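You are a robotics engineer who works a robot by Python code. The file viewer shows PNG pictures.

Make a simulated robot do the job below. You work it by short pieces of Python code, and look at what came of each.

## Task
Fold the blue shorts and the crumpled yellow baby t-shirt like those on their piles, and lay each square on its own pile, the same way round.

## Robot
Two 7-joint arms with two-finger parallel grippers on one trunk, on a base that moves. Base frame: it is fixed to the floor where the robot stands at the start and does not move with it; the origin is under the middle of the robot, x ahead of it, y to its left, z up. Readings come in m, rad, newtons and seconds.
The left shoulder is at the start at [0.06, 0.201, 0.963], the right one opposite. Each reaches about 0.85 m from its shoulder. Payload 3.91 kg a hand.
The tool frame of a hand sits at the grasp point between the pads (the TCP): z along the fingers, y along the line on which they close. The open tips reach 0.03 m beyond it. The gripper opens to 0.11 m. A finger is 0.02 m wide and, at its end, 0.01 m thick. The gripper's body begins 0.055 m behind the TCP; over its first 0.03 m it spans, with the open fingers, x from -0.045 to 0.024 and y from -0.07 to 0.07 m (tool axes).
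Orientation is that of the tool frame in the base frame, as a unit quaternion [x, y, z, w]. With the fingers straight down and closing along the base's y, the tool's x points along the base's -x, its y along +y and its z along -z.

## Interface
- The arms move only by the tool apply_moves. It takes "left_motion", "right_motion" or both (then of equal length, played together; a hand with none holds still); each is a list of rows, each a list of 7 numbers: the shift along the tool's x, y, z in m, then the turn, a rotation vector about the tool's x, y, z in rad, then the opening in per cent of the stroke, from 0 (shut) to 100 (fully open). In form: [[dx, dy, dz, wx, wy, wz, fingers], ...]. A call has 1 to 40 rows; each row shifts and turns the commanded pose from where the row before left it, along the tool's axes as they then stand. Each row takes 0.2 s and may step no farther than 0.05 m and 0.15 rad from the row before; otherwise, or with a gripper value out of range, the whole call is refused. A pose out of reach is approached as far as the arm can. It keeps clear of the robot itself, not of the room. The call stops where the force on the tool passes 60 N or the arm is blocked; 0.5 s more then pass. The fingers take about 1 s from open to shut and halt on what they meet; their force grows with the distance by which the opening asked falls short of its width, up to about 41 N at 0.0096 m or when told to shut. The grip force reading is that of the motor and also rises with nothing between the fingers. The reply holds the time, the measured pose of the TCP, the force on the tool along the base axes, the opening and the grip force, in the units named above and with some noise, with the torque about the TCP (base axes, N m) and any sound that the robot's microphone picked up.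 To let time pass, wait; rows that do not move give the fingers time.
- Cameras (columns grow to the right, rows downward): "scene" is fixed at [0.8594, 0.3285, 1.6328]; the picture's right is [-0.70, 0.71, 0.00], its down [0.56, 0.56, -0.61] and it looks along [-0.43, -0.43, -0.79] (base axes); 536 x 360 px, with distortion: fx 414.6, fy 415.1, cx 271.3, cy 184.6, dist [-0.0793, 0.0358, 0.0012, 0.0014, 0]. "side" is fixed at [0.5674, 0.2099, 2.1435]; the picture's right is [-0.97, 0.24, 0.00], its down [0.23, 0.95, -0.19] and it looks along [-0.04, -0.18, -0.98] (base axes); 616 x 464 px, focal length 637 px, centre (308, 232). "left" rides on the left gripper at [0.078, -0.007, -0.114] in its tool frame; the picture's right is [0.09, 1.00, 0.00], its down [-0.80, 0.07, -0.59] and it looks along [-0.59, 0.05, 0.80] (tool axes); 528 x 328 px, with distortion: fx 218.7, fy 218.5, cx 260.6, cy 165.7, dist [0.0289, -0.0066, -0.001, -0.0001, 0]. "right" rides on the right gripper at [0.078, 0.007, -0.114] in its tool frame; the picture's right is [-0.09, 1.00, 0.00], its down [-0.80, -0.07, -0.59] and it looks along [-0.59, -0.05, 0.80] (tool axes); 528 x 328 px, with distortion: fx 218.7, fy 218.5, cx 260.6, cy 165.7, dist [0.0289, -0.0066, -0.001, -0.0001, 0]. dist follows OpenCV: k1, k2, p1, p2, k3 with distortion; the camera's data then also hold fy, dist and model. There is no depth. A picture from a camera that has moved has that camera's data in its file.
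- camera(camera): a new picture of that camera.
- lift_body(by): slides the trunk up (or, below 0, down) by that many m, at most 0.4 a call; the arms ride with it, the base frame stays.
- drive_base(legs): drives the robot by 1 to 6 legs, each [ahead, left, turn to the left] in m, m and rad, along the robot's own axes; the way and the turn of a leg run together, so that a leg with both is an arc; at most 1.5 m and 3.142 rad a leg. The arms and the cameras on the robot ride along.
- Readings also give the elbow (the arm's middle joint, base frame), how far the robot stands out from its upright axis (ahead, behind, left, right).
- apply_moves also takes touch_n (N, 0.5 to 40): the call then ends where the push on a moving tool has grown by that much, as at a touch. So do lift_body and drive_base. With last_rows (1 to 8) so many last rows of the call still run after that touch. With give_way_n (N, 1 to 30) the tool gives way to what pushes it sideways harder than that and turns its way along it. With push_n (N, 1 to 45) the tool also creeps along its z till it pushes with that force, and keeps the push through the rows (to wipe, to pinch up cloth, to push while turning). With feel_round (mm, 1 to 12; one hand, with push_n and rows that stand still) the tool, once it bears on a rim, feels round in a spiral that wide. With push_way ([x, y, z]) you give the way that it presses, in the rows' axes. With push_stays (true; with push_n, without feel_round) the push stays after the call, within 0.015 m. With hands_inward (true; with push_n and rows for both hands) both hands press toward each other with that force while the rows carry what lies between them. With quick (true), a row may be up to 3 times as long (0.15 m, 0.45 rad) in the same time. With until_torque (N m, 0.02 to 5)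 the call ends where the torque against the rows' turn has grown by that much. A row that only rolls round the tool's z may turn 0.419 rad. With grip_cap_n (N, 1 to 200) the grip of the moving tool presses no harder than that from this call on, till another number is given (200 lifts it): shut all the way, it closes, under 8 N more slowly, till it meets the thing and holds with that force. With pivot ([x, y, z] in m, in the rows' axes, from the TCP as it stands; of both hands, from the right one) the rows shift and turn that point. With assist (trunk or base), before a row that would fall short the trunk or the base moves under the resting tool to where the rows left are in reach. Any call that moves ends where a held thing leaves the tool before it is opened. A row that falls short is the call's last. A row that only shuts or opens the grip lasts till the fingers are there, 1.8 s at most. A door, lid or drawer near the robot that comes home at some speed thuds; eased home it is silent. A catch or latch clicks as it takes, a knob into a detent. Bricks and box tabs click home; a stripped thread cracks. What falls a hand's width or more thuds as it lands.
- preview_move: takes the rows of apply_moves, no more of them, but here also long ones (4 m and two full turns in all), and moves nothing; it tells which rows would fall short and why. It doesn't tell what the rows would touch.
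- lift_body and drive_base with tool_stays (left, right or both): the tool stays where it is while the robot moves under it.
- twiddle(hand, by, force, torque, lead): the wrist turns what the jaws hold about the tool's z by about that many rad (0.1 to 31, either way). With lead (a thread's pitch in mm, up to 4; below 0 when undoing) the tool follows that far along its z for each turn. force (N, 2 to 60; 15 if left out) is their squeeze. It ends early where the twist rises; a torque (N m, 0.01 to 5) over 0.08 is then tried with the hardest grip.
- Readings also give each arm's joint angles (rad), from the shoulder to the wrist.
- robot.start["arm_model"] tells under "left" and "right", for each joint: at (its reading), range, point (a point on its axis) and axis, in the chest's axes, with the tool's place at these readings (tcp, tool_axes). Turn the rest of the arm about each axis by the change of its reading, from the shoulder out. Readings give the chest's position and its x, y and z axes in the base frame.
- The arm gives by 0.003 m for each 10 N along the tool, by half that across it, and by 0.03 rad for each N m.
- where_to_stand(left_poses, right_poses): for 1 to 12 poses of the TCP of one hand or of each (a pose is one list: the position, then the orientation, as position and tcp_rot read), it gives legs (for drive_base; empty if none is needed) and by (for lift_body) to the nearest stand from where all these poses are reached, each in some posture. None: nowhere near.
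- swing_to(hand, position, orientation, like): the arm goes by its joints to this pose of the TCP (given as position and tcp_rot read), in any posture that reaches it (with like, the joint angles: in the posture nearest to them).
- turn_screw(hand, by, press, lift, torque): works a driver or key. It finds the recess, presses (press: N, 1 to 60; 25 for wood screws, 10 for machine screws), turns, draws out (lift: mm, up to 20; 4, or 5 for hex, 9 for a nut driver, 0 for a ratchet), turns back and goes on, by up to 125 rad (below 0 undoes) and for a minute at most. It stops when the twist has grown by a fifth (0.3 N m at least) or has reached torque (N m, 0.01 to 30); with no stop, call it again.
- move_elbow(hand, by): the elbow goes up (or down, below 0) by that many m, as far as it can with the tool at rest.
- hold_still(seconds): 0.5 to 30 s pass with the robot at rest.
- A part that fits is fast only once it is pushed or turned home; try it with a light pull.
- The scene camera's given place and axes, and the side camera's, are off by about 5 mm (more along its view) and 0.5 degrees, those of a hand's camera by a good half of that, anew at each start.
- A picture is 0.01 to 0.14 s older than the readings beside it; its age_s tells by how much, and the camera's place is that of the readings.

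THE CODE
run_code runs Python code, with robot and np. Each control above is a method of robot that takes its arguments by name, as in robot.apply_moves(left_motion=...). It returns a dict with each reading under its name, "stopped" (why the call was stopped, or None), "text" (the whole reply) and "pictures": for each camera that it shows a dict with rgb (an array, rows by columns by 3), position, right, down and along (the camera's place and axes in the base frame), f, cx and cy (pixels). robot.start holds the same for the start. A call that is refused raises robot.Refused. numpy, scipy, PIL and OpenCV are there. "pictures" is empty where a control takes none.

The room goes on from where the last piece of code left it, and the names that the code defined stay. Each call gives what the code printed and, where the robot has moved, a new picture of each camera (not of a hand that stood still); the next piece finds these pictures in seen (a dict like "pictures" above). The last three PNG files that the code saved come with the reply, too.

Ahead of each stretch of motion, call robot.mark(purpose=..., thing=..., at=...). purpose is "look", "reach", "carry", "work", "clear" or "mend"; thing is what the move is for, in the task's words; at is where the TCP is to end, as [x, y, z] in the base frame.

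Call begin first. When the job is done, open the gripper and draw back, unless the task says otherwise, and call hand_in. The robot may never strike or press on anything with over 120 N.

Request:
begin()

```text
The code runs in /workdir/runs/start0.
time_s: 0.0
left_position: [0.4423, 0.0579, 1.08]
left_tcp_rot: [-0.001, 1.0, -0.001, 0.0]
left_ft_force: [0.0, 0.0, 0.0]
left_moment: [0.0, 0.0, 0.0]
left_grip_width: 0.1098
left_finger_force: 0.0
left_joint angles: [-0.593, 0.442, -0.035, 1.306, -0.279, 1.583, 0.583]
left_elbow: [0.18, 0.23, 1.277]
right_position: [0.3716, -0.2477, 1.0988]
right_tcp_rot: [0.003, 1.0, 0.0, 0.003]
right_ft_force: [0.0, 0.0, 0.0]
right_moment: [0.0, 0.0, 0.0]
right_grip_width: 0.1098
right_finger_force: 0.0
right_joint angles: [0.045, 0.016, 0.283, 1.571, -0.347, 1.632, 0.232]
right_elbow: [0.065, -0.318, 1.28]
trunk travel left (down, up): [-0.407, 0.183]
robot x, y, heading: [0.0005, 0.002, 0.003]
stands out: [0.49, 0.29, 0.3, 0.39]
chest position: [0.0014, -0.0004, 0.9664]
chest axes: [[1.0, 0.0, -0.0014], [0.0, 1.0, 0.0005], [0.0014, -0.0005, 1.0]]
at 0 s; pictures: scene, right, left, side
```

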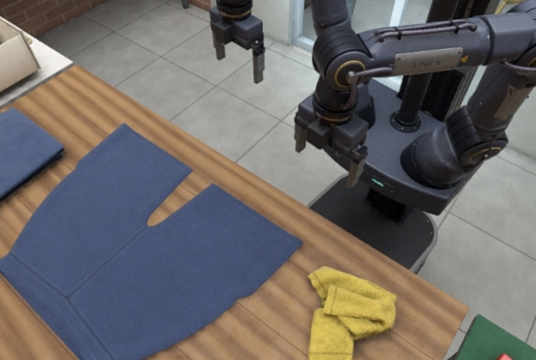

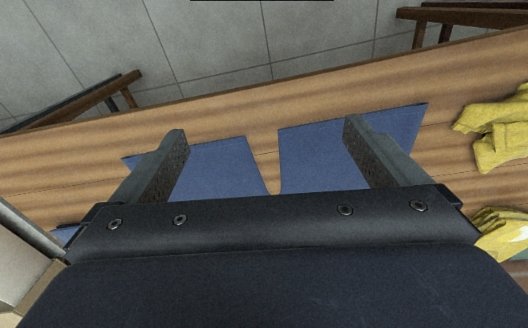

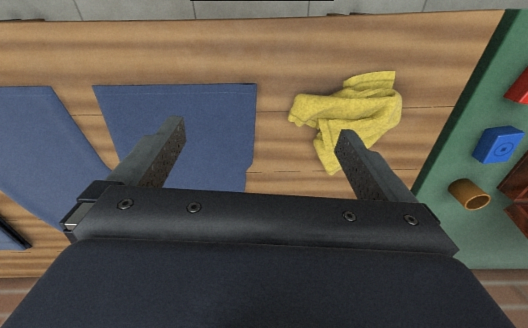

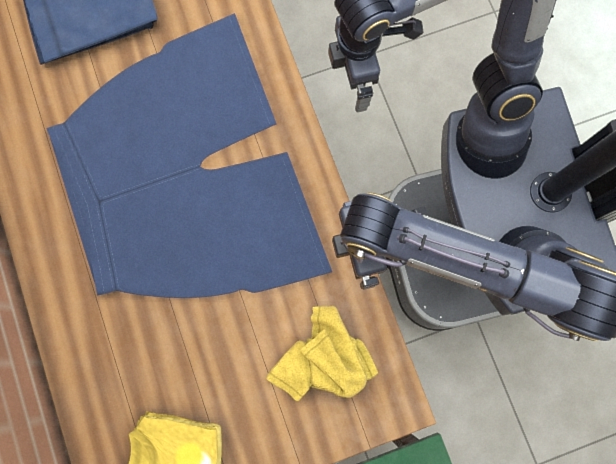

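```python
import cv2, os, json
from PIL import Image
print(os.getcwd())
S=robot.start
print(S.keys())
for k,p in S['pictures'].items():
    print(k,{a:(b if a!='rgb' else b.shape) for a,b in p.items()})
print(S['arm_model'])
def save(img,name,s=2):
    im=cv2.resize(img,None,fx=s,fy=s,interpolation=cv2.INTER_CUBIC)
    Image.fromarray(im).save(name)
save(S['pictures']['side']['rgb'],'side.png',2.5)
save(S['pictures']['scene']['rgb'],'scene.png',2.5)
save(S['pictures']['right']['rgb'],'right.png',2.5)
print([m for m in dir(robot) if not m.startswith('_')])
```

```text
/workdir/runs/start0
dict_keys(['stopped', 'text', 'time_s', 'left_position', 'left_tcp_rot', 'left_ft_force', 'left_moment', 'left_grip_width', 'left_finger_force', 'left_joint angles', 'left_elbow', 'right_position', 'right_tcp_rot', 'right_ft_force', 'right_moment', 'right_grip_width', 'right_finger_force', 'right_joint angles', 'right_elbow', 'trunk travel left (down, up)', 'robot x, y, heading', 'stands out', 'chest position', 'chest axes', 'pictures', 'arm_model'])
scene {'position': array([0.8594, 0.3285, 1.6328]), 'right': array([-0.7027,  0.7115,  0.    ]), 'down': array([ 0.5643,  0.5573, -0.6091]), 'along': array([-0.4334, -0.428 , -0.7931]), 'f': 414.6, 'cx': 271.3, 'cy': 184.6, 'fy': 415.1, 'dist': array([-0.0793,  0.0358,  0.0012,  0.0014,  0.    ]), 'model': 'radial', 'age_s': 0.031, 'rgb': (360, 536, 3)}
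right {'position': array([ 0.2935, -0.2405,  1.2118]), 'right': array([9.240e-02, 9.957e-01, 5.000e-04]), 'down': array([ 0.798 , -0.0743,  0.598 ]), 'along': array([ 0.5955, -0.0549, -0.8015]), 'f': 218.7, 'cx': 260.6, 'cy': 165.7, 'fy': 218.5, 'dist': array([ 0.0289, -0.0066, -0.001 , -0.0001,  0.    ]), 'model': 'radial', 'age_s': 0.043, 'rgb': (328, 528, 3)}
left {'position': array([0.3642, 0.051 , 1.193 ]), 'right': array([-0.0897,  0.996 , -0.0014]), 'down': array([0.801 , 0.073 , 0.5942]), 'along': array([ 0.5919,  0.0522, -0.8043]), 'f': 218.7, 'cx': 260.6, 'cy': 165.7, 'fy': 218.5, 'dist': array([ 0.0289, -0.0066, -0.001 , -0.0001,  0.    ]), 'model': 'radial', 'age_s': 0.024, 'rgb': (328, 528, 3)}
side {'position': array([0.5674, 0.2099, 2.1435]), 'right': array([-0.971 ,  0.2392,  0.    ]), 'down': array([ 0.235 ,  0.9542, -0.1852]), 'along': array([-0.0443, -0.1799, -0.9827]), 'f': 637.4, 'cx': 308.0, 'cy': 232.0, 'age_s': 0.017, 'rgb': (464, 616, 3)}
{'left': {'at': [-0.59306, 0.44174, -0.0356, 1.30516, -0.27925, 1.58284, 0.58381], 'range': [[-2.25147, 2.25147], [-1.46608, 2.05949], [-2.56563, 2.56563], [0.03491, 2.6529], [-2.86234, 2.86234], [-2.00713, 2.00713], [-3.00197, 3.00197]], 'point': [[0.0588, 0.1466, -0.1549], [0.0586, 0.2019, -0.0038], [0.0944, 0.2106, 0.0907], [0.178, 0.2309, 0.3111], [0.2614, 0.176, 0.3127], [0.4386, 0.0594, 0.3161], [0.4388, 0.0592, 0.2461]], 'axis': [[-0.0013, 0.3433, 0.9392], [0.5593, 0.7789, -0.2839], [-0.3532, -0.086, -0.9316], [0.5322, 0.8005, -0.2757], [-0.8352, 0.5498, -0.0159], [0.5498, 0.8353, -0.0001], [-0.0032, 0.0022, 1.0]], 'slides': [False, False, False, False, False, False, False], 'tcp': [0.4392, 0.0589, 0.1111], 'tool_axes': [[-1.0, -0.0016, -0.0032], [-0.0016, 1.0, -0.0022], [0.0032, -0.0022, -1.0]]}, 'right':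 {'at': [0.04555, 0.01606, 0.28239, 1.57027, -0.3468, 1.63101, 0.23248], 'range': [[-2.25147, 2.25147], [-1.46608, 2.05949], [-2.56563, 2.56563], [0.03491, 2.6529], [-2.86234, 2.86234], [-2.00713, 2.00713], [-3.00197, 3.00197]], 'point': [[0.0588, -0.1458, -0.1548], [0.0586, -0.201, -0.0036], [0.0601, -0.2358, 0.0916], [0.0636, -0.3169, 0.3138], [0.1606, -0.2944, 0.3206], [0.3668, -0.2466, 0.335], [0.3674, -0.2466, 0.265]], 'axis': [[0.0013, 0.3425, -0.9395], [0.0451, 0.9386, 0.3422], [0.0148, -0.3431, 0.9392], [-0.235, 0.9118, 0.3368], [0.9719, 0.2255, 0.0676], [-0.2259, 0.9742, -0.0025], [0.0078, -0.0007, -1.0]], 'slides': [False, False, False, False, False, False, False], 'tcp': [0.3684, -0.2467, 0.13], 'tool_axes': [[-1.0, 0.0047, -0.0078], [0.0047, 1.0, -0.0007], [0.0078, -0.0007, -1.0]]}}
['Refused', 'start']
at 0 s; pictures: side.png, scene.png, right.png
```

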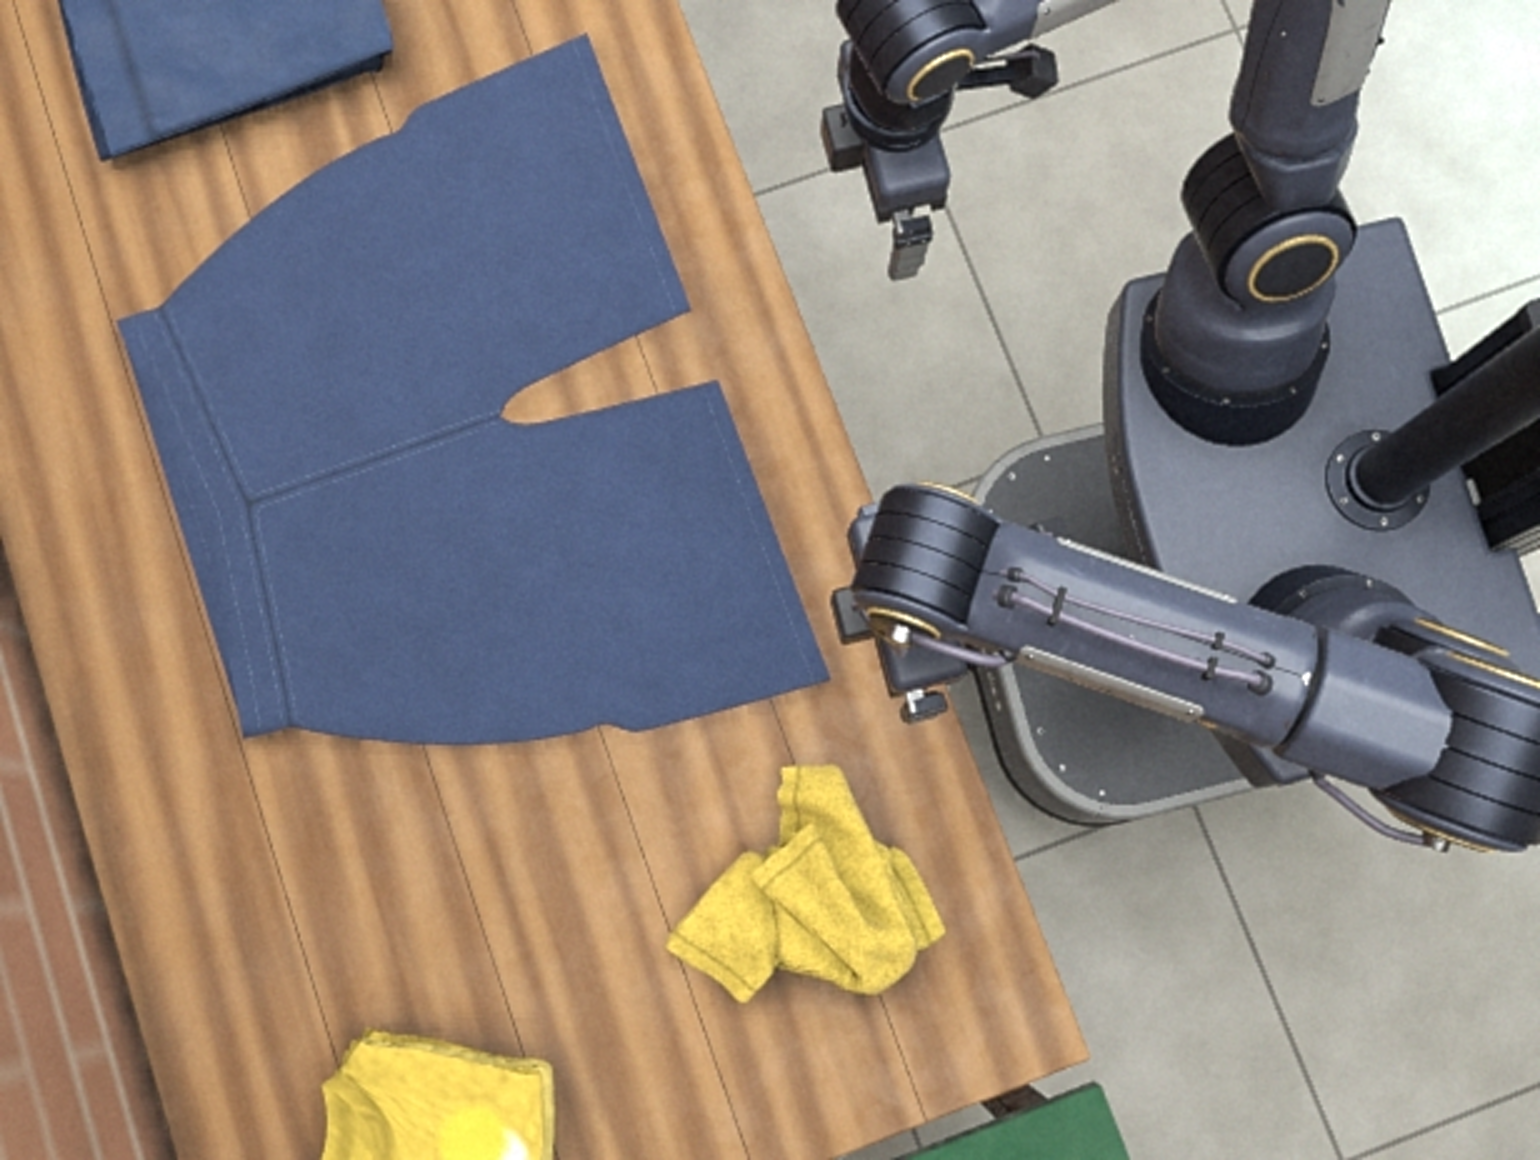

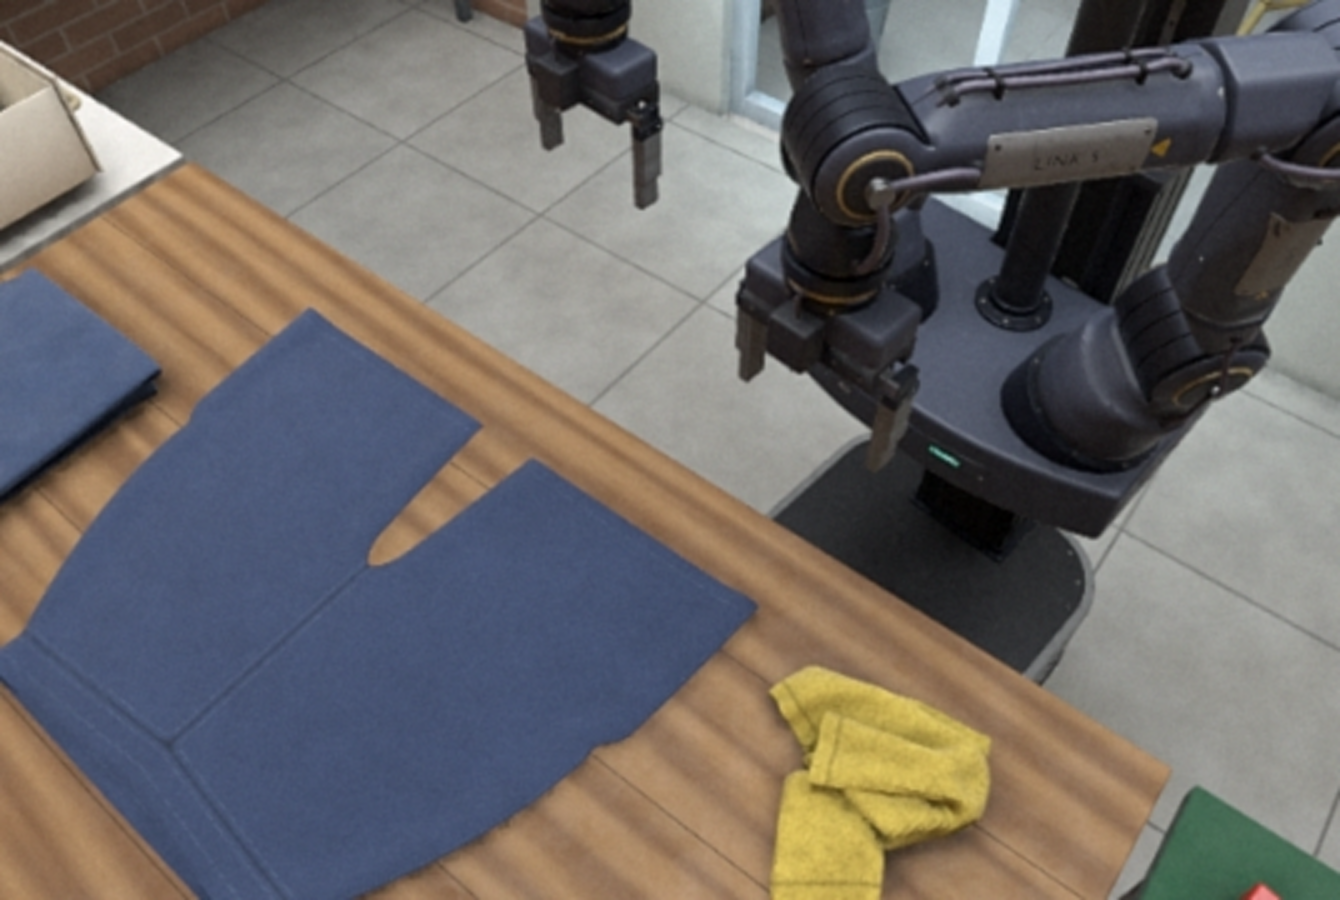

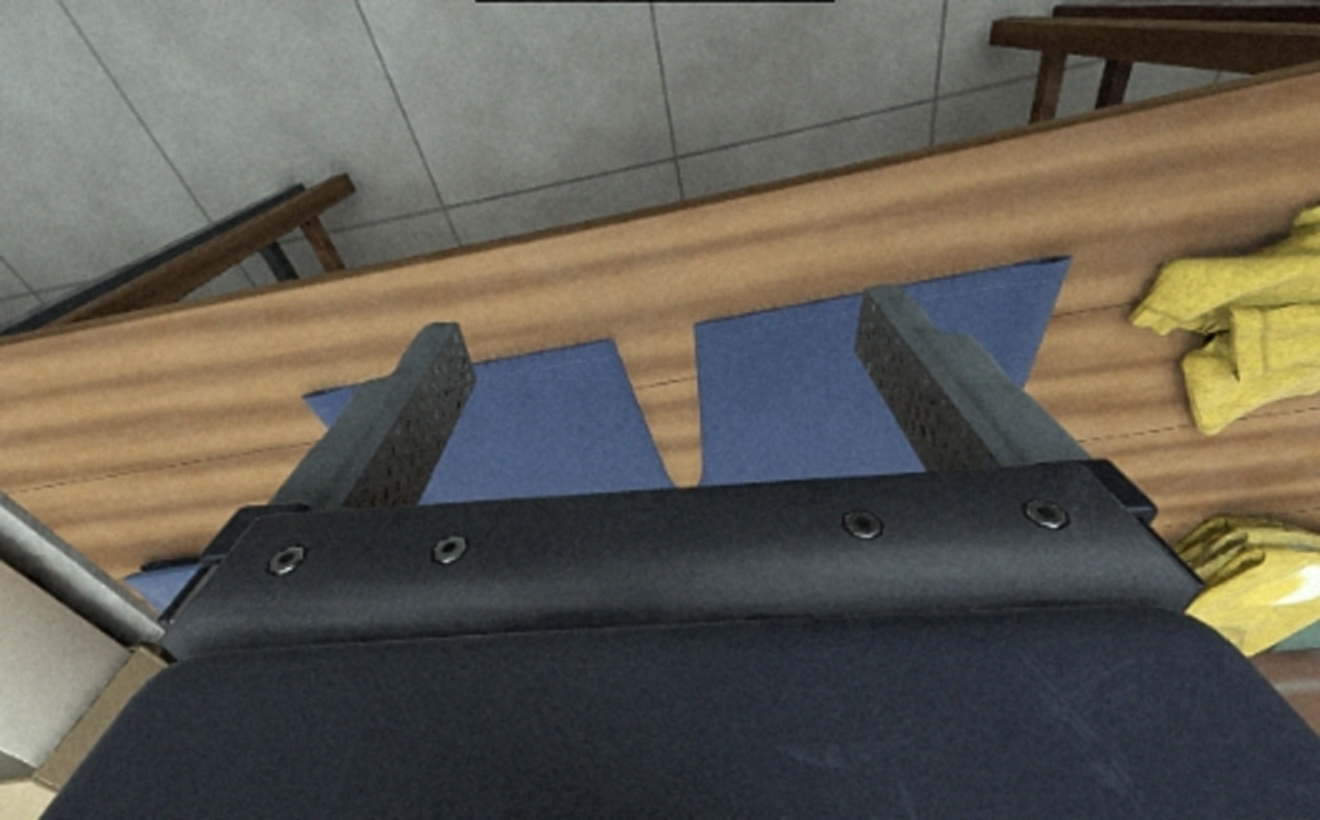

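```python
from scipy.spatial.transform import Rotation as Rot
def Kd(p):
    K=np.array([[p['f'],0,p['cx']],[0,p.get('fy',p['f']),p['cy']],[0,0,1.]])
    d=np.array(p.get('dist',np.zeros(5)),float)
    return K,d
def Rc(p): return np.array([p['right'],p['down'],p['along']],float)
def ray(p,uv):
    K,d=Kd(p)
    n=cv2.undistortPoints(np.array([[uv]],float),K,d)[0,0]
    v=Rc(p).T@np.array([n[0],n[1],1.]); return v/np.linalg.norm(v)
def onz(p,uv,z):
    v=ray(p,uv); o=np.array(p['position']); return o+v*(z-o[2])/v[2]
def proj(p,X):
    X=np.atleast_2d(np.array(X,float)); K,d=Kd(p)
    Xc=(X-np.array(p['position']))@Rc(p).T
    x=Xc[:,0]/Xc[:,2]; y=Xc[:,1]/Xc[:,2]; r2=x*x+y*y
    k=1+d[0]*r2+d[1]*r2*r2+d[4]*r2**3
    xd=x*k+2*d[2]*x*y+d[3]*(r2+2*x*x); yd=y*k+d[2]*(r2+2*y*y)+2*d[3]*x*y
    uv=np.stack([K[0,0]*xd+K[0,2],K[1,1]*yd+K[1,2]],1)
    uv[(Xc[:,2]<=0.01)|(r2>3.5)]=-1000
    return uv
def tri(obs):
    A=np.zeros((3,3));b=np.zeros(3)
    for p,uv in obs:
        v=ray(p,uv);M=np.eye(3)-np.outer(v,v);A+=M;b+=M@np.array(p['position'])
    X=np.linalg.solve(A,b)
    return X,[np.round(proj(p,X)[0]-uv,1) for p,uv in obs]
P=S['pictures']
def u(x,y,s=2.5): return ((x+.5)/s-.5,(y+.5)/s-.5)
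pts={'hemR_out':[('side',u(586,33)),('scene',u(311,308)),('right',u(303,397))],
'hemR_in':[('side',u(690,310)),('scene',u(483,427)),('right',u(612,338))],
'hemL_in':[('side',u(718,380)),('scene',u(532,458)),('right',u(695,323)),('left',(93,85))],
'hemL_out':[('side',u(829,680)),('scene',u(757,606)),('right',u(1071,256)),('left',(257,84))],
'waistmid':[('side',u(251,502)),('scene',u(170,745))],
'tablecorner':[('side',u(1088,1057)),('scene',u(1171,769)),('left',(504,10))]}
for k,o in pts.items():
    X,e=tri([(P[c],uv) for c,uv in o]); print(k,X.round(4),e)
```

```text
hemR_out [ 0.5471 -0.5738  0.8067] [array([ 0.4, -2. ]), array([0.3, 0.5]), array([1.6, 0.4])]
hemR_in [ 0.5164 -0.2942  0.8008] [array([ 0.2, -2. ]), array([0.8, 1.1]), array([0.5, 0.7])]
hemL_in [ 0.507  -0.2247  0.8035] [array([ 0.4, -2.1]), array([1.1, 0.9]), array([-0.1,  0.6]), array([1.1, 1. ])]
hemL_out [0.4766 0.0552 0.8094] [array([ 1. , -2.6]), array([1.8, 1.5]), array([-1. ,  1.2]), array([0.4, 1.2])]
waistmid [ 0.9243 -0.2072  0.8143] [array([-0.5, -0.2]), array([ 0.5, -0. ])]
tablecorner [0.3468 0.4034 0.7983] [array([ 1.1, -2.8]), array([0.6, 2. ]), array([1.1, 1.3])]
at 0 s; pictures: none, as the robot has not moved
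```

```python
ZT=0.803
def ortho(p,z=None,xr=(0.25,1.25),yr=(-1.05,0.75),res=0.0012,grid=0.1,name=None):
    z=ZT if z is None else z
    xs=np.arange(xr[1],xr[0],-res); ys=np.arange(yr[1],yr[0],-res)
    Y,X=np.meshgrid(ys,xs)
    uv=proj(p,np.stack([X.ravel(),Y.ravel(),np.full(X.size,z)],1)).astype(np.float32)
    im=cv2.remap(p['rgb'],uv[:,0].reshape(X.shape),uv[:,1].reshape(X.shape),cv2.INTER_CUBIC)
    im=np.ascontiguousarray(im)
    if grid:
        ov=im.copy()
        for x in np.arange(np.ceil(xr[0]/grid)*grid,xr[1],grid):
            r=int(round((xr[1]-x)/res)); cv2.line(ov,(0,r),(im.shape[1],r),(255,255,255),1); cv2.putText(im,'%.2f'%x,(2,r-2),0,0.45,(255,0,0),1);cv2.putText(ov,'%.2f'%x,(2,r-2),0,0.45,(255,0,0),1)
        for y in np.arange(np.ceil(yr[0]/grid)*grid,yr[1],grid):
            c=int(round((yr[1]-y)/res)); cv2.line(ov,(c,0),(c,im.shape[0]),(255,255,255),1); cv2.putText(im,'%.2f'%y,(c+2,12),0,0.45,(255,0,0),1);cv2.putText(ov,'%.2f'%y,(c+2,12),0,0.45,(255,0,0),1)
        im=cv2.addWeighted(im,0.72,ov,0.28,0)
    if name: Image.fromarray(im).save(name)
    return im
ortho(P['side'],name='a.png');ortho(P['scene'],name='b.png');ortho(P['left'],name='c.png');
```

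```text
at 0 s; pictures: a.png, b.png, c.png
```

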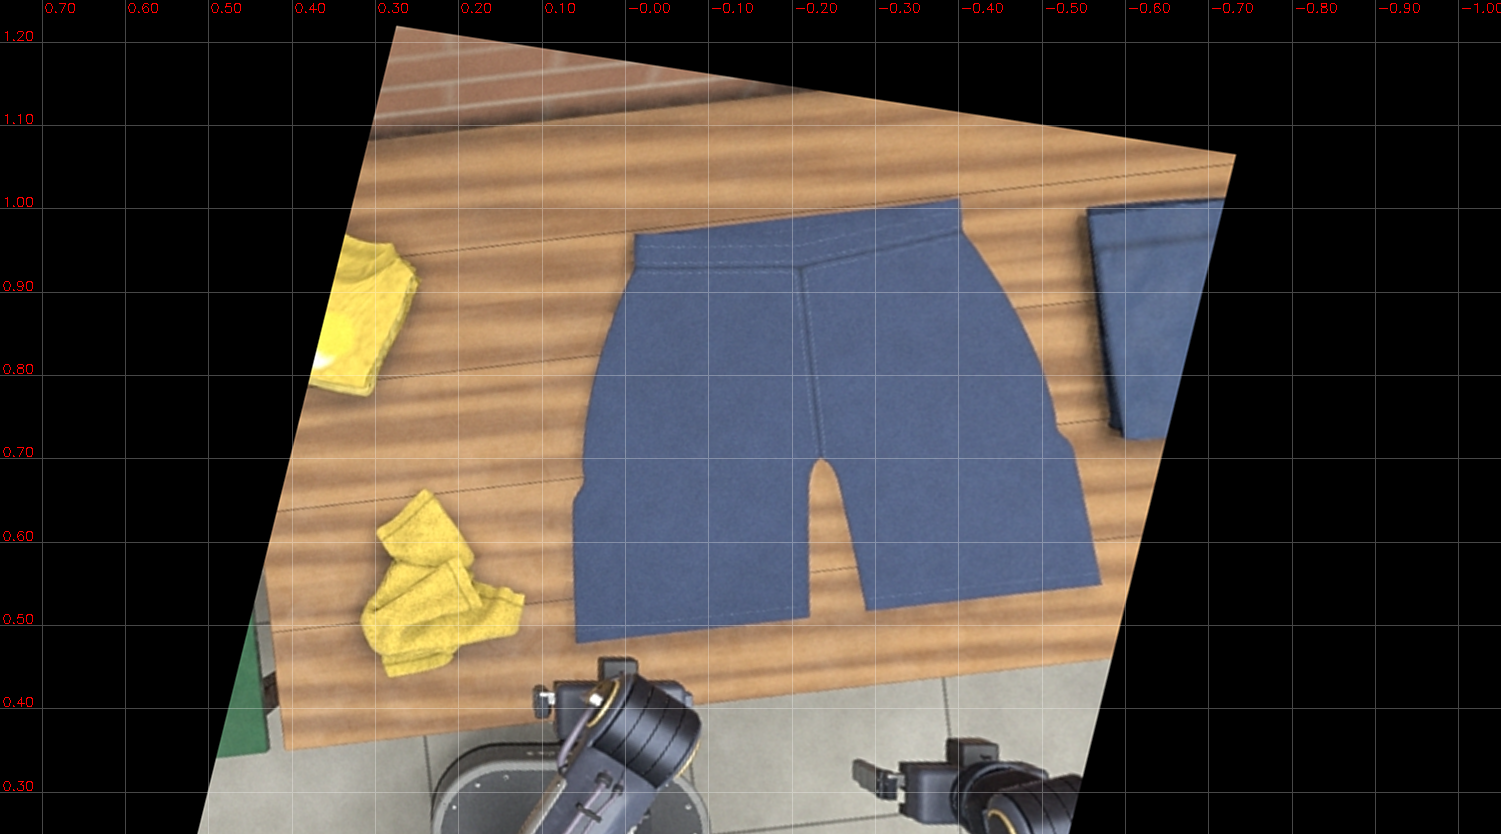

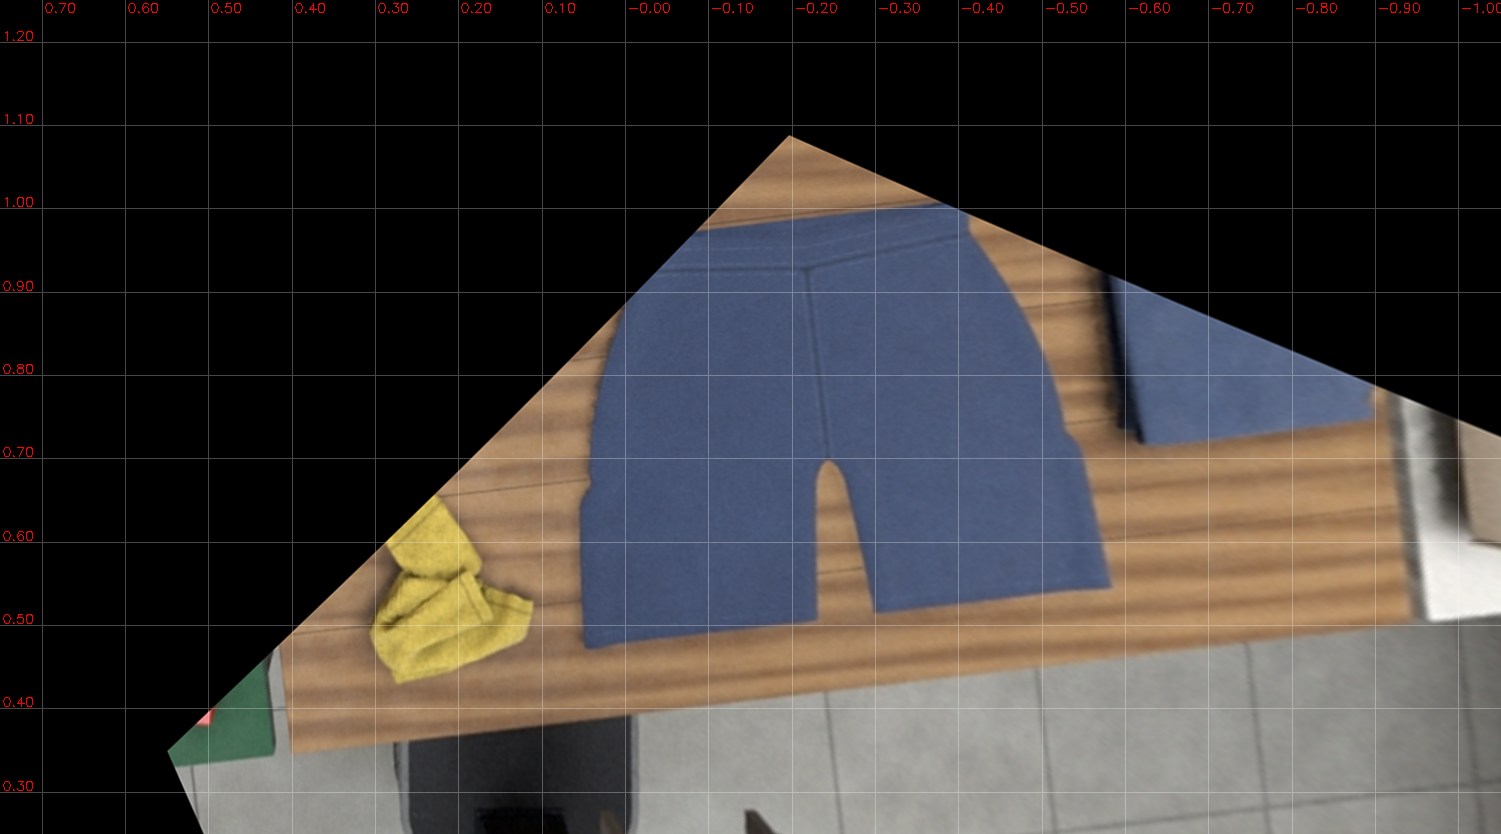

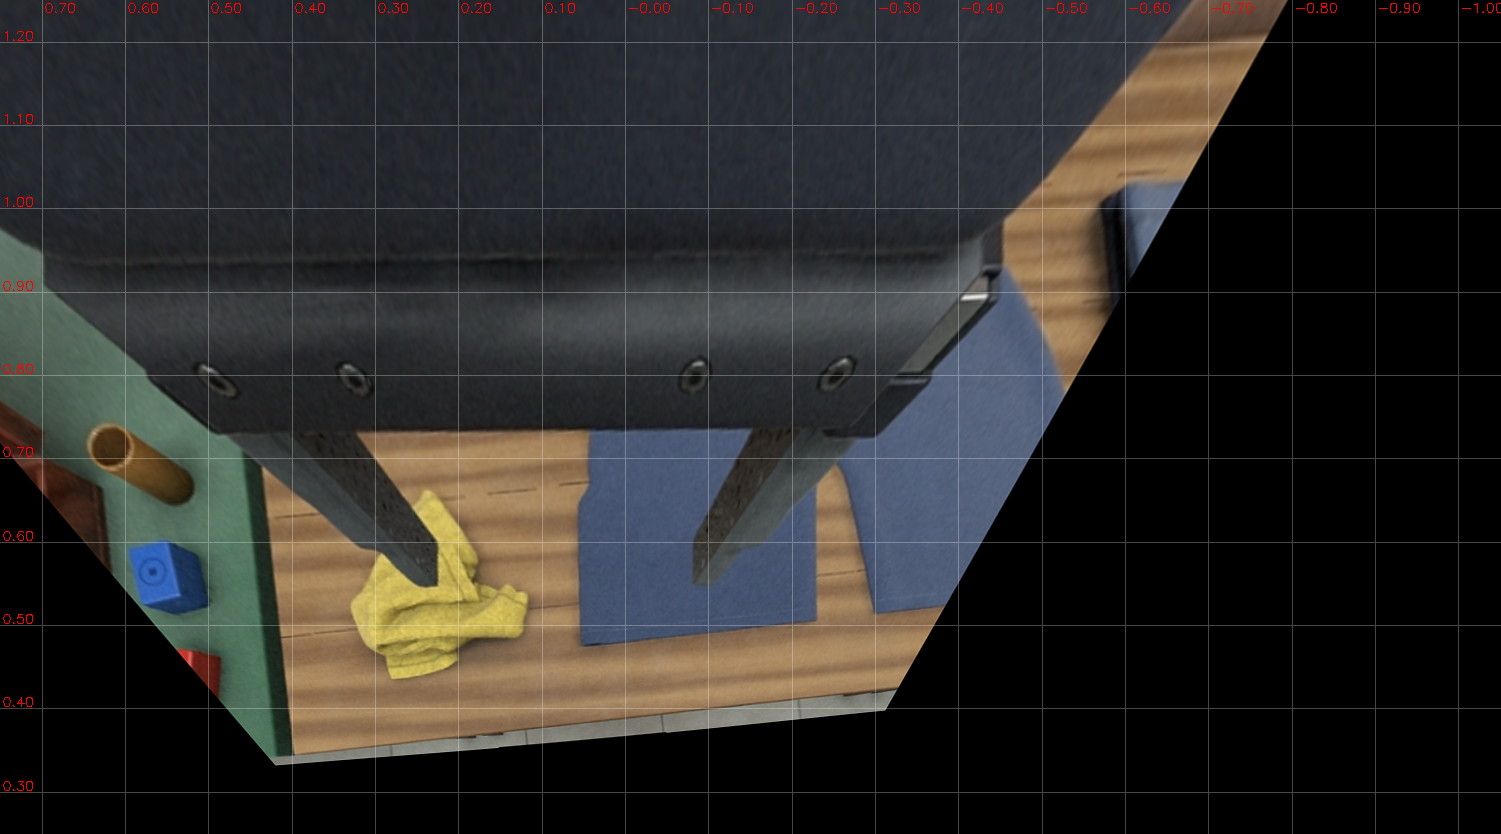

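```python
import time
def crop(p,box,s,name=None,gain=1.0):
    x0,y0,x1,y1=box
    im=p['rgb'][y0:y1,x0:x1].astype(np.float32)*gain
    im=cv2.resize(np.clip(im,0,255).astype(np.uint8),None,fx=s,fy=s,interpolation=cv2.INTER_CUBIC)
    if name: Image.fromarray(im).save(name)
    return im
crop(P['side'],(10,0,180,80),8,'a.png',1.5)
crop(P['scene'],(280,60,536,300),5,'b.png',1.8)
a=crop(P['side'],(115,400,235,464),8); b=crop(P['right'],(448,195,528,275),8)
c=np.zeros((640,960+640,3),np.uint8); c[:a.shape[0],:960]=a; c[:,960:]=b
Image.fromarray(c).save('c.png')
```

```text
at 0 s; pictures: a.png, b.png, c.png
```

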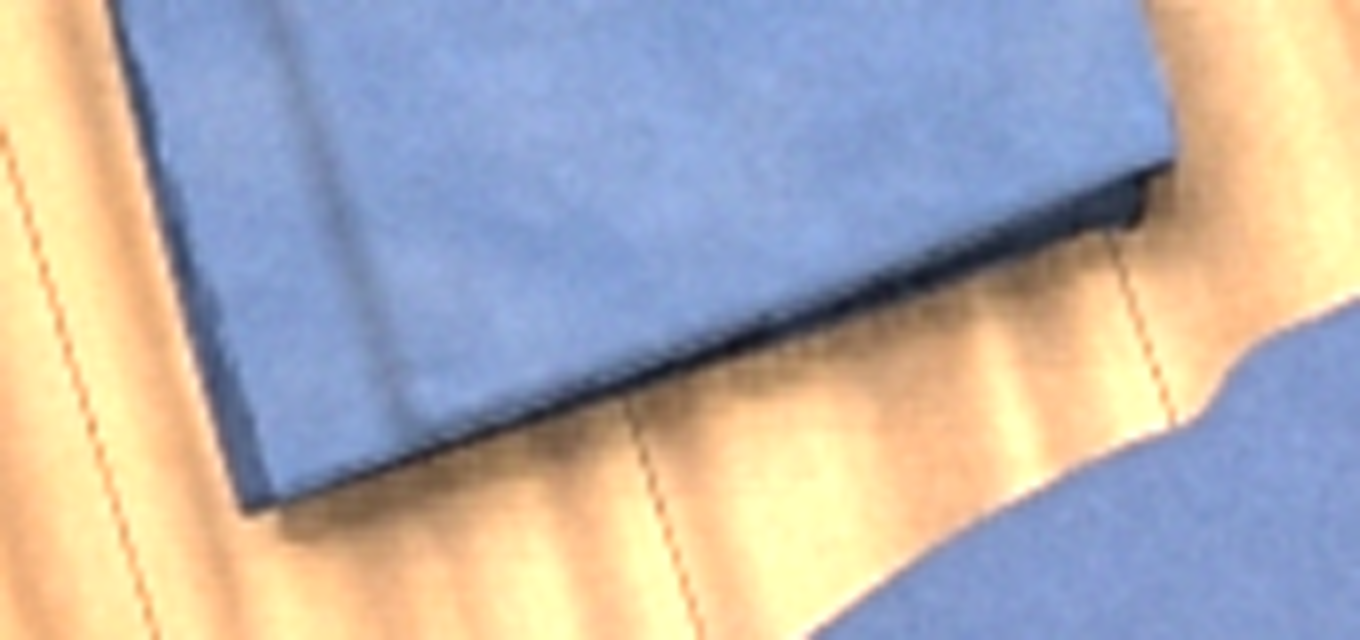

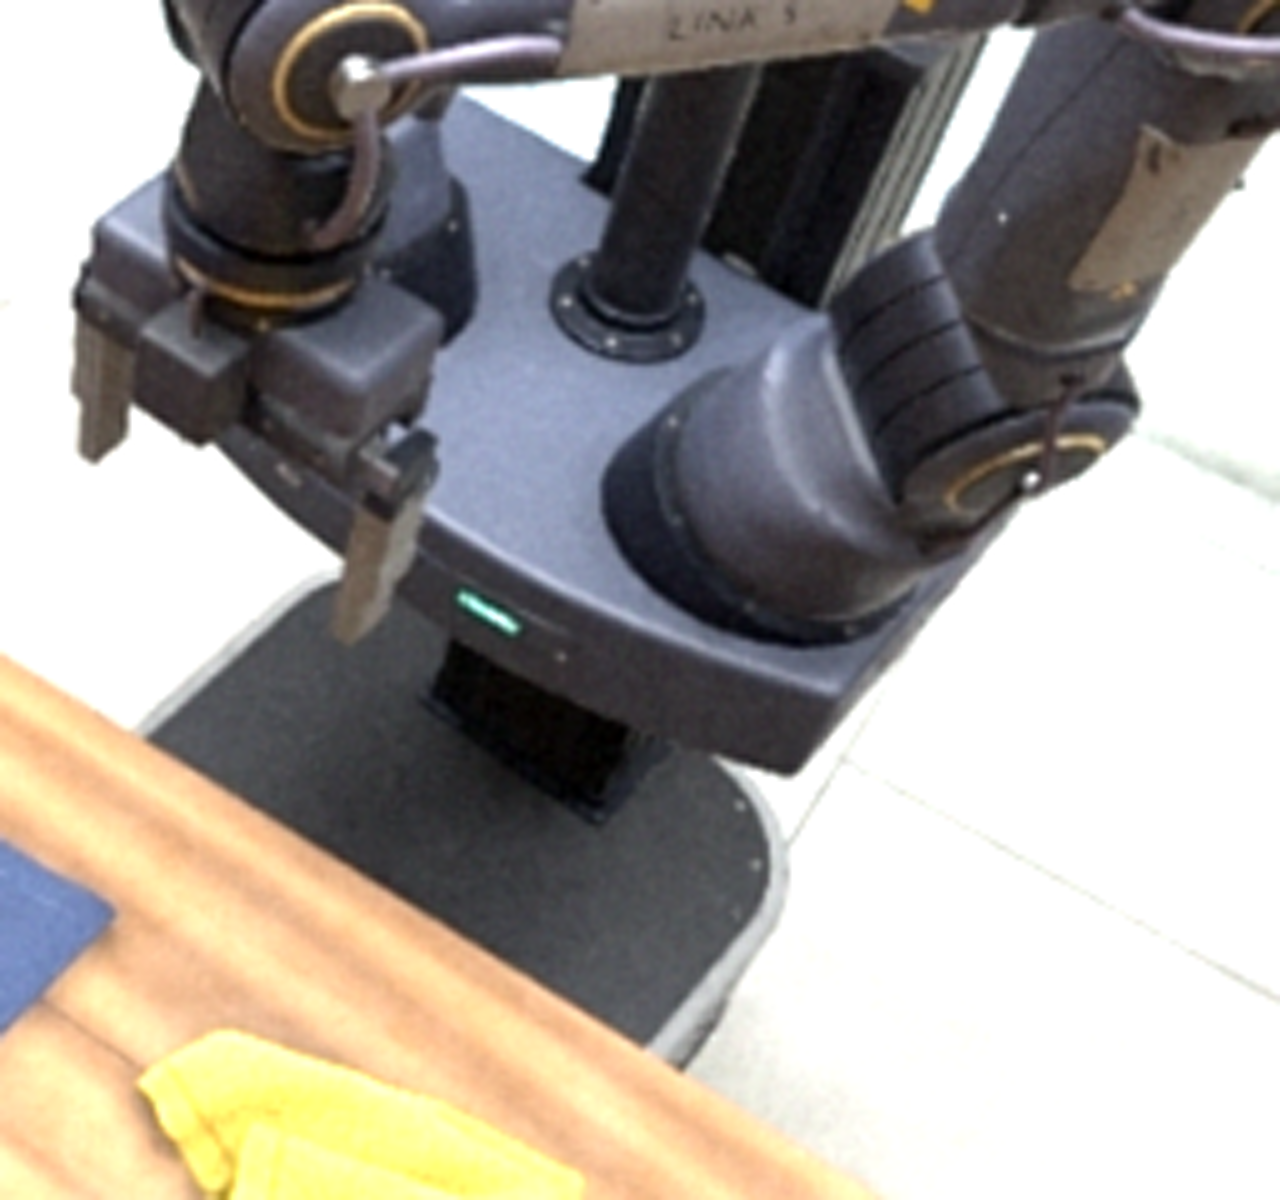

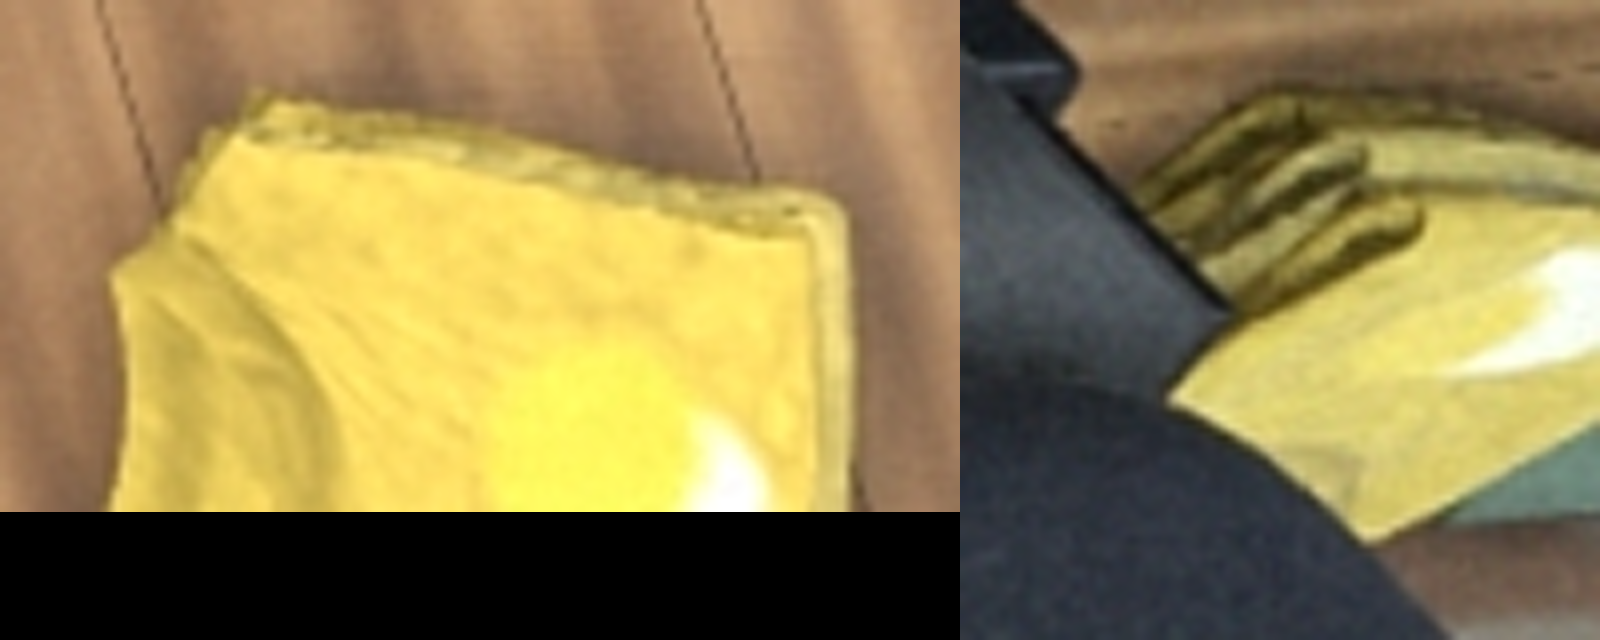

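```python
X,e=tri([(P['side'],u(1377,480)),(P['scene'],(280+628/5,60+303/5))]); print('flange',X.round(3),e)
zc=X[2]
for q in [(1112,400),(1118,470),(1125,290),(1145,550)]: print('front',onz(P['side'],u(*q),zc).round(3))
top=onz(P['scene'],(280+835/5,60+700/5),zc); print('corner',top.round(3))
for dz in [0.04,0.06,0.07,0.08,0.1]:
    print(dz,((proj(P['scene'],top-[0,0,dz])[0]-[280,60])*5).round())
# column base
for z in [0.2,0.25,0.3,0.35]:
    print(z,onz(P['scene'],(280+425/5,60+700/5),z).round(3),onz(P['scene'],(280+595/5,60+822/5),z).round(3), onz(P['side'],u(1035,440),z).round(3), onz(P['side'],u(1090,815),z).round(3))
R0=np.diag([-1.,1,-1])
def ori(yaw=0,tilt=0,roll=0):
    # yaw about z (deg); tilt>0 leans the fingertips forward; roll>0 leans the fingertips to the left
    return Rot.from_euler('z',yaw,degrees=True)*Rot.from_euler('y',-tilt,degrees=True)*Rot.from_euler('x',roll,degrees=True)*Rot.from_matrix(R0)
def pose(p,r): return list(map(float,p))+list(map(float,r.as_quat()))
print(robot.where_to_stand(left_poses=[pose([0.52,0.03,0.835],ori(6)),pose([0.56,-0.53,0.835],ori(6))],right_poses=[pose([0.95,-0.04,0.835],ori(6)),pose([0.98,-0.38,0.835],ori(6))]))
print(robot.where_to_stand(right_poses=[pose([0.52,0.03,0.835],ori(6)),pose([0.56,-0.53,0.835],ori(6))],left_poses=[pose([0.95,-0.04,0.835],ori(6)),pose([0.98,-0.38,0.835],ori(6))]))
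```

```text
flange [-0.015  0.003  0.821] [array([-1. , -1.3]), array([1.2, 0.3])]
front [ 0.184 -0.116  0.821]
front [ 0.196 -0.055  0.821]
front [ 0.145 -0.209  0.821]
front [0.193 0.018 0.821]
corner [0.149 0.227 0.821]
0.04 [808. 746.]
0.06 [796. 768.]
0.07 [789. 779.]
0.08 [783. 790.]
0.1 [771. 811.]
0.2 [-0.145 -0.104  0.2  ] [-0.144  0.07   0.2  ] [ 0.113 -0.242  0.2  ] [0.174 0.226 0.2  ]
0.25 [-0.11  -0.089  0.25 ] [-0.109  0.079  0.25 ] [ 0.124 -0.23   0.25 ] [0.184 0.225 0.25 ]
0.3 [-0.075 -0.073  0.3  ] [-0.074  0.088  0.3  ] [ 0.136 -0.218  0.3  ] [0.194 0.225 0.3  ]
0.35 [-0.04  -0.058  0.35 ] [-0.039  0.097  0.35 ] [ 0.148 -0.207  0.35 ] [0.205 0.225 0.35 ]
{'stopped': None, 'text': 'legs: [[0.375, -0.225, 0.0], [0.0, 0.0, 1.047]]\nby: -0.1', 'legs': [[0.375, -0.225, 0.0], [0.0, 0.0, 1.047]], 'by': -0.1, 'pictures': {}}
{'stopped': None, 'text': 'legs: [[0.375, -0.3, 0.0], [0.0, 0.0, -0.524]]\nby: -0.1', 'legs': [[0.375, -0.3, 0.0], [0.0, 0.0, -0.524]], 'by': -0.1, 'pictures': {}}
at 0 s; pictures: scene, side
```

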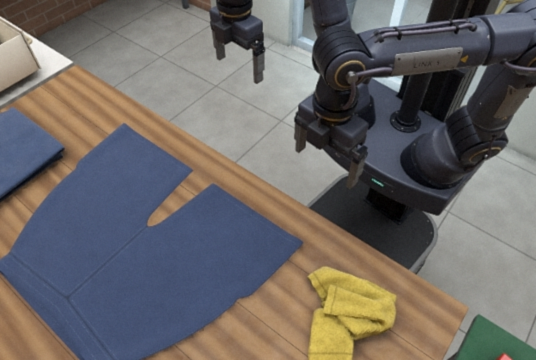

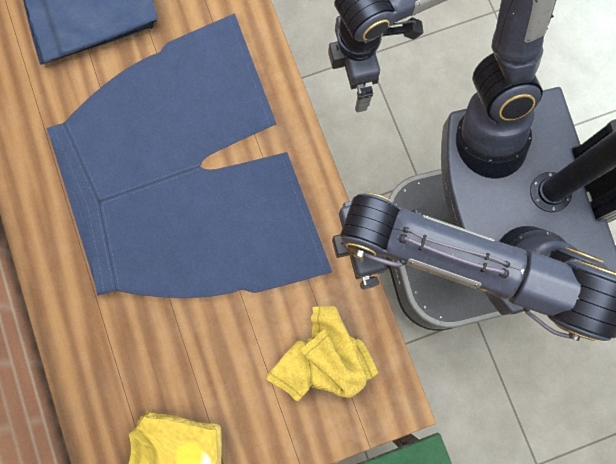

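```python
from scipy.spatial.transform import Slerp
last=S
def cur(h,r=None):
    r=r or last
    return np.array(r[h+'_position'],float),Rot.from_quat(r[h+'_tcp_rot'])
def rows_from(p0,r0,seq):
    out=[]
    for p,r,g in seq:
        d=r0.inv().apply(np.array(p)-p0); w=(r0.inv()*r).as_rotvec()
        out.append([*map(float,d),*map(float,w),float(np.clip(g,0,100))]); p0=np.array(p,float); r0=r
    return out
TH=6.3
TO=np.array([0.425,-0.268])
def T(u_,v_,z=0.):
    c,s=np.cos(np.radians(TH)),np.sin(np.radians(TH))
    return np.array([TO[0]+c*u_-s*v_,TO[1]+s*u_+c*v_,z])
def Tinv(p):
    c,s=np.cos(np.radians(TH)),np.sin(np.radians(TH)); d=np.array(p[:2])-TO
    return np.array([c*d[0]+s*d[1],-s*d[0]+c*d[1]])
for nm,q in dict(wR=(119,321),wL=(244,738),hR=(586,33),hRi=(690,310),hLi=(718,380),hL=(829,680),cr=(502,413),wm=(251,502),tc=(1088,1057),te=(680,0),pileFL=(104,160),pileNL=(392,52)).items():
    X=onz(P['side'],u(*q),ZT); print(nm,X.round(3),Tinv(X).round(3))
def emu(stand,dz,p,r):
    # pose as it would be for the present stand
    bx,by,hd=stand; Rz=Rot.from_euler('z',-hd,degrees=True)
    return Rz.apply(np.array(p)-[bx,by,dz]),Rz*r
def foldseq(u_,v0,n=8,k=0.85):
    o=[]
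    for t in np.linspace(0,1,n+1):
        o.append(T(u_,v0*(1-2*t),0.835+k*abs(v0)*(1-abs(1-2*t))))
    return o
def trystand(bu,bv,hd,dz,far,tilt,yawf=0,yawn=0,tiltn=0):
    b=T(bu,bv); st=(b[0],b[1],hd+TH)
    near='left' if far=='right' else 'right'
    m={}
    for h,(u_,v0,r) in {far:(0.54,0.17,ori(TH+yawf,tilt)),near:(0.125,0.29,ori(TH+yawn,tiltn))}.items():
        pts=foldseq(u_,v0); pts=[pts[0]+[0,0,0.1]]+pts
        seq=[(*emu(st,dz,p,r),50) for p in pts]
        m[h+'_motion']=rows_from(*cur(h),seq)
    return robot.preview_move(**m)
t=time.time();r=trystand(-0.22,-0.2,30,0.05,'right',30);print(r,time.time()-t)
```

```text
wR [ 1.01  -0.4    0.803] [ 0.567 -0.195]
wL [ 0.969 -0.011  0.803] [0.569 0.196]
hR [ 0.549 -0.571  0.803] [ 0.09  -0.315]
hRi [ 0.518 -0.289  0.803] [ 0.09  -0.031]
hLi [ 0.509 -0.221  0.803] [0.089 0.038]
hL [0.48  0.059 0.803] [0.09  0.319]
cr [ 0.699 -0.236  0.803] [0.276 0.001]
wm [ 0.926 -0.21   0.803] [0.505 0.002]
tc [0.351 0.407 0.803] [0.001 0.679]
te [ 0.458 -0.583  0.803] [-0.002 -0.317]
pileFL [ 0.998 -0.554  0.803] [ 0.538 -0.347]
pileNL [ 0.725 -0.595  0.803] [ 0.263 -0.358]
{'stopped': None, 'text': 'left hand would fall short: row 10 (row 10: the arm would meet the other arm; short by 0.062 m and 0.0 rad; another posture of the arm reaches the last pose; with assist the robot looks for a place from which the rows are in reach)\nright hand would fall short: row 1, 2, 3, 4, 5 (row 1: joint 4 at its end (1 is at the shoulder); short by 0.104 m and 0.14 rad; another posture of the arm reaches the last pose; with assist the robot looks for a place from which the rows are in reach)', 'left hand would fall short': 'row 10 (row 10: the arm would meet the other arm; short by 0.062 m and 0.0 rad; another posture of the arm reaches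 the last pose; with assist the robot looks for a place from which the rows are in reach)', 'right hand would fall short': 'row 1, 2, 3, 4, 5 (row 1: joint 4 at its end (1 is at the shoulder); short by 0.104 m and 0.14 rad; another posture of the arm reaches the last pose; with assist the robot looks for a place from which the rows are in reach)', 'pictures': {}} 1.7352287769317627
at 0 s; pictures: scene, side
```

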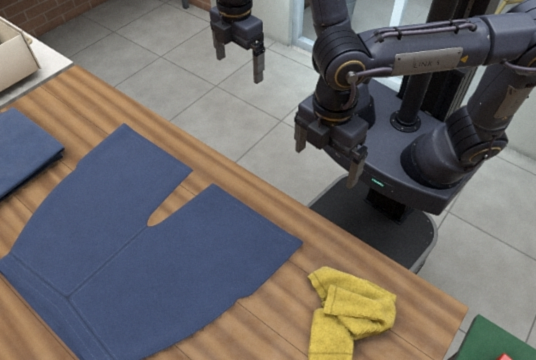

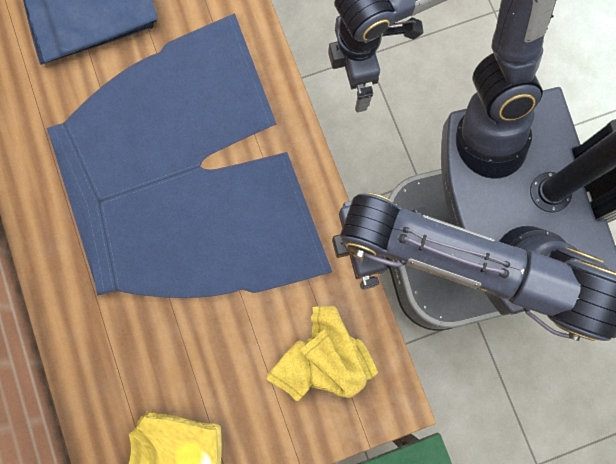

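```python
from scipy.interpolate import PchipInterpolator, CubicSpline
GR={'left':100.,'right':100.}
def ease(t,a=0.25):
    # trapezoid speed profile
    t=np.asarray(t,float); v=1/(1-a)
    return np.where(t<a,v*t*t/(2*a),np.where(t>1-a,1-v*(1-t)**2/(2*a),v*(t-a/2)))
def build(ways,step=0.04,rstep=0.11,n=None,a=0.2,lin=False,start=None):
    # ways: {hand:[(pos,rot,grip),...]} with the same number of waypoints for each hand
    W={h:[(*(start[h] if start and h in start else cur(h)),GR[h])]+[(np.array(p,float),r,GR[h] if g is None else g) for p,r,g in w] for h,w in ways.items()}
    k=len(next(iter(W.values())))
    seg=[max(max(np.linalg.norm(w[i+1][0]-w[i][0])/step,(w[i][1].inv()*w[i+1][1]).magnitude()/rstep,abs(w[i+1][2]-w[i][2])/25,1e-3) for w in W.values()) for i in range(k-1)]
    kn=np.r_[0,np.cumsum(seg)]; tot=kn[-1]; kn/=tot
    N=n or max(1,int(np.ceil(tot/(1-a))))
    while True:
        s=np.clip(ease(np.arange(1,N+1)/N,a) if a>0 else np.arange(1,N+1)/N,0,1); out={}; seqs={}
        for h,w in W.items():
            Pp=np.array([x[0] for x in w])
            pp=np.stack([np.interp(s,kn,Pp[:,j]) for j in range(3)],1) if (lin or k==2) else PchipInterpolator(kn,Pp)(s)
            rr=Slerp(kn,Rot.concatenate([x[1] for x in w]))(s); gg=np.interp(s,kn,[x[2] for x in w])
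            seqs[h]=[(pp[i],rr[i],gg[i]) for i in range(N)]
            out[h+'_motion']=rows_from(w[0][0],w[0][1],seqs[h])
        if all(np.linalg.norm(r[:3])<0.0495 and np.linalg.norm(r[3:6])<0.148 for m in out.values() for r in m): return out
        N+=1
def rep(r):
    print('t',r.get('time_s'),'stopped:',r.get('stopped'))
    for h in('left','right'):
        if h+'_position' in r: print(' ',h,np.round(r[h+'_position'],4),'uv',Tinv(r[h+'_position']).round(3),'F',np.round(r[h+'_ft_force'],1),'w',r[h+'_grip_width'],'gf',r[h+'_finger_force'])
    known=('time_s','stopped','text','pictures','chest axes','stands out')
    print('  ',{k:v for k,v in r.items() if k not in known and not k.startswith(('left_','right_'))})
def play(m,**kw):
    global last
    N=len(next(iter(m.values())))
    parts=int(np.ceil(N/40)); sz=int(np.ceil(N/parts))
    for i in range(0,N,sz):
        mm={k:v[i:i+sz] for k,v in m.items()}
        r=robot.apply_moves(**mm,**kw); last={**last,**r}
        for k,v in mm.items(): GR[k.split('_')[0]]=v[-1][6]
        if r['stopped']: break
    rep(r); return r
def prev(m):
    N=len(next(iter(m.values())))
    if N>40:
        mm={}
        for k,v in m.items():
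            o=[]
            for i in range(0,N,2):
                a_=v[i]
                if i+1<N:
                    b_=v[i+1]; ra=Rot.from_rotvec(a_[3:6])
                    a_=[*map(float,np.array(a_[:3])+ra.apply(b_[:3])),*map(float,(ra*Rot.from_rotvec(b_[3:6])).as_rotvec()),b_[6]]
                o.append(a_)
            mm[k]=o
        m=mm
    return robot.preview_move(**m)['text']
tgt=[0.62,-0.50,1.08]
m=build({'right':[(tgt,ori(-22,28),45)]})
tx=prev(m);print(len(m['right_motion']),tx)
if 'short' not in tx or 'no row' in tx:
    robot.mark(purpose='look',thing='pile of blue shorts',at=tgt)
    r=play(m)
    pic=r['pictures']['right'] if 'right' in r['pictures'] else robot.camera(camera='right')['pictures']['right']
    save(pic['rgb'],'a.png',2.5)
    ortho(pic,z=0.84,xr=(0.6,1.15),yr=(-1.0,-0.4),res=0.0006,name='b.png')
```

```text
12 every row is in reach
t 3.5 stopped: None
  left [0.4428 0.0577 1.0797] uv [0.053 0.322] F [0.1 0.1 0.4] w 0.1098 gf 0.1
  right [ 0.6195 -0.4989  1.0796] uv [ 0.168 -0.251] F [-0.1  0.2 -0.1] w 0.0509 gf 0.1
   {"right joints allow a turn about the tool's z of": [3.142, -3.142], 'trunk travel left (down, up)': [-0.407, 0.183], 'robot x, y, heading': [0.0005, 0.002, 0.003], 'chest position': [0.002, -0.0009, 0.9664]}
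at 4 s; pictures: scene, right, side, a.png, b.png
```

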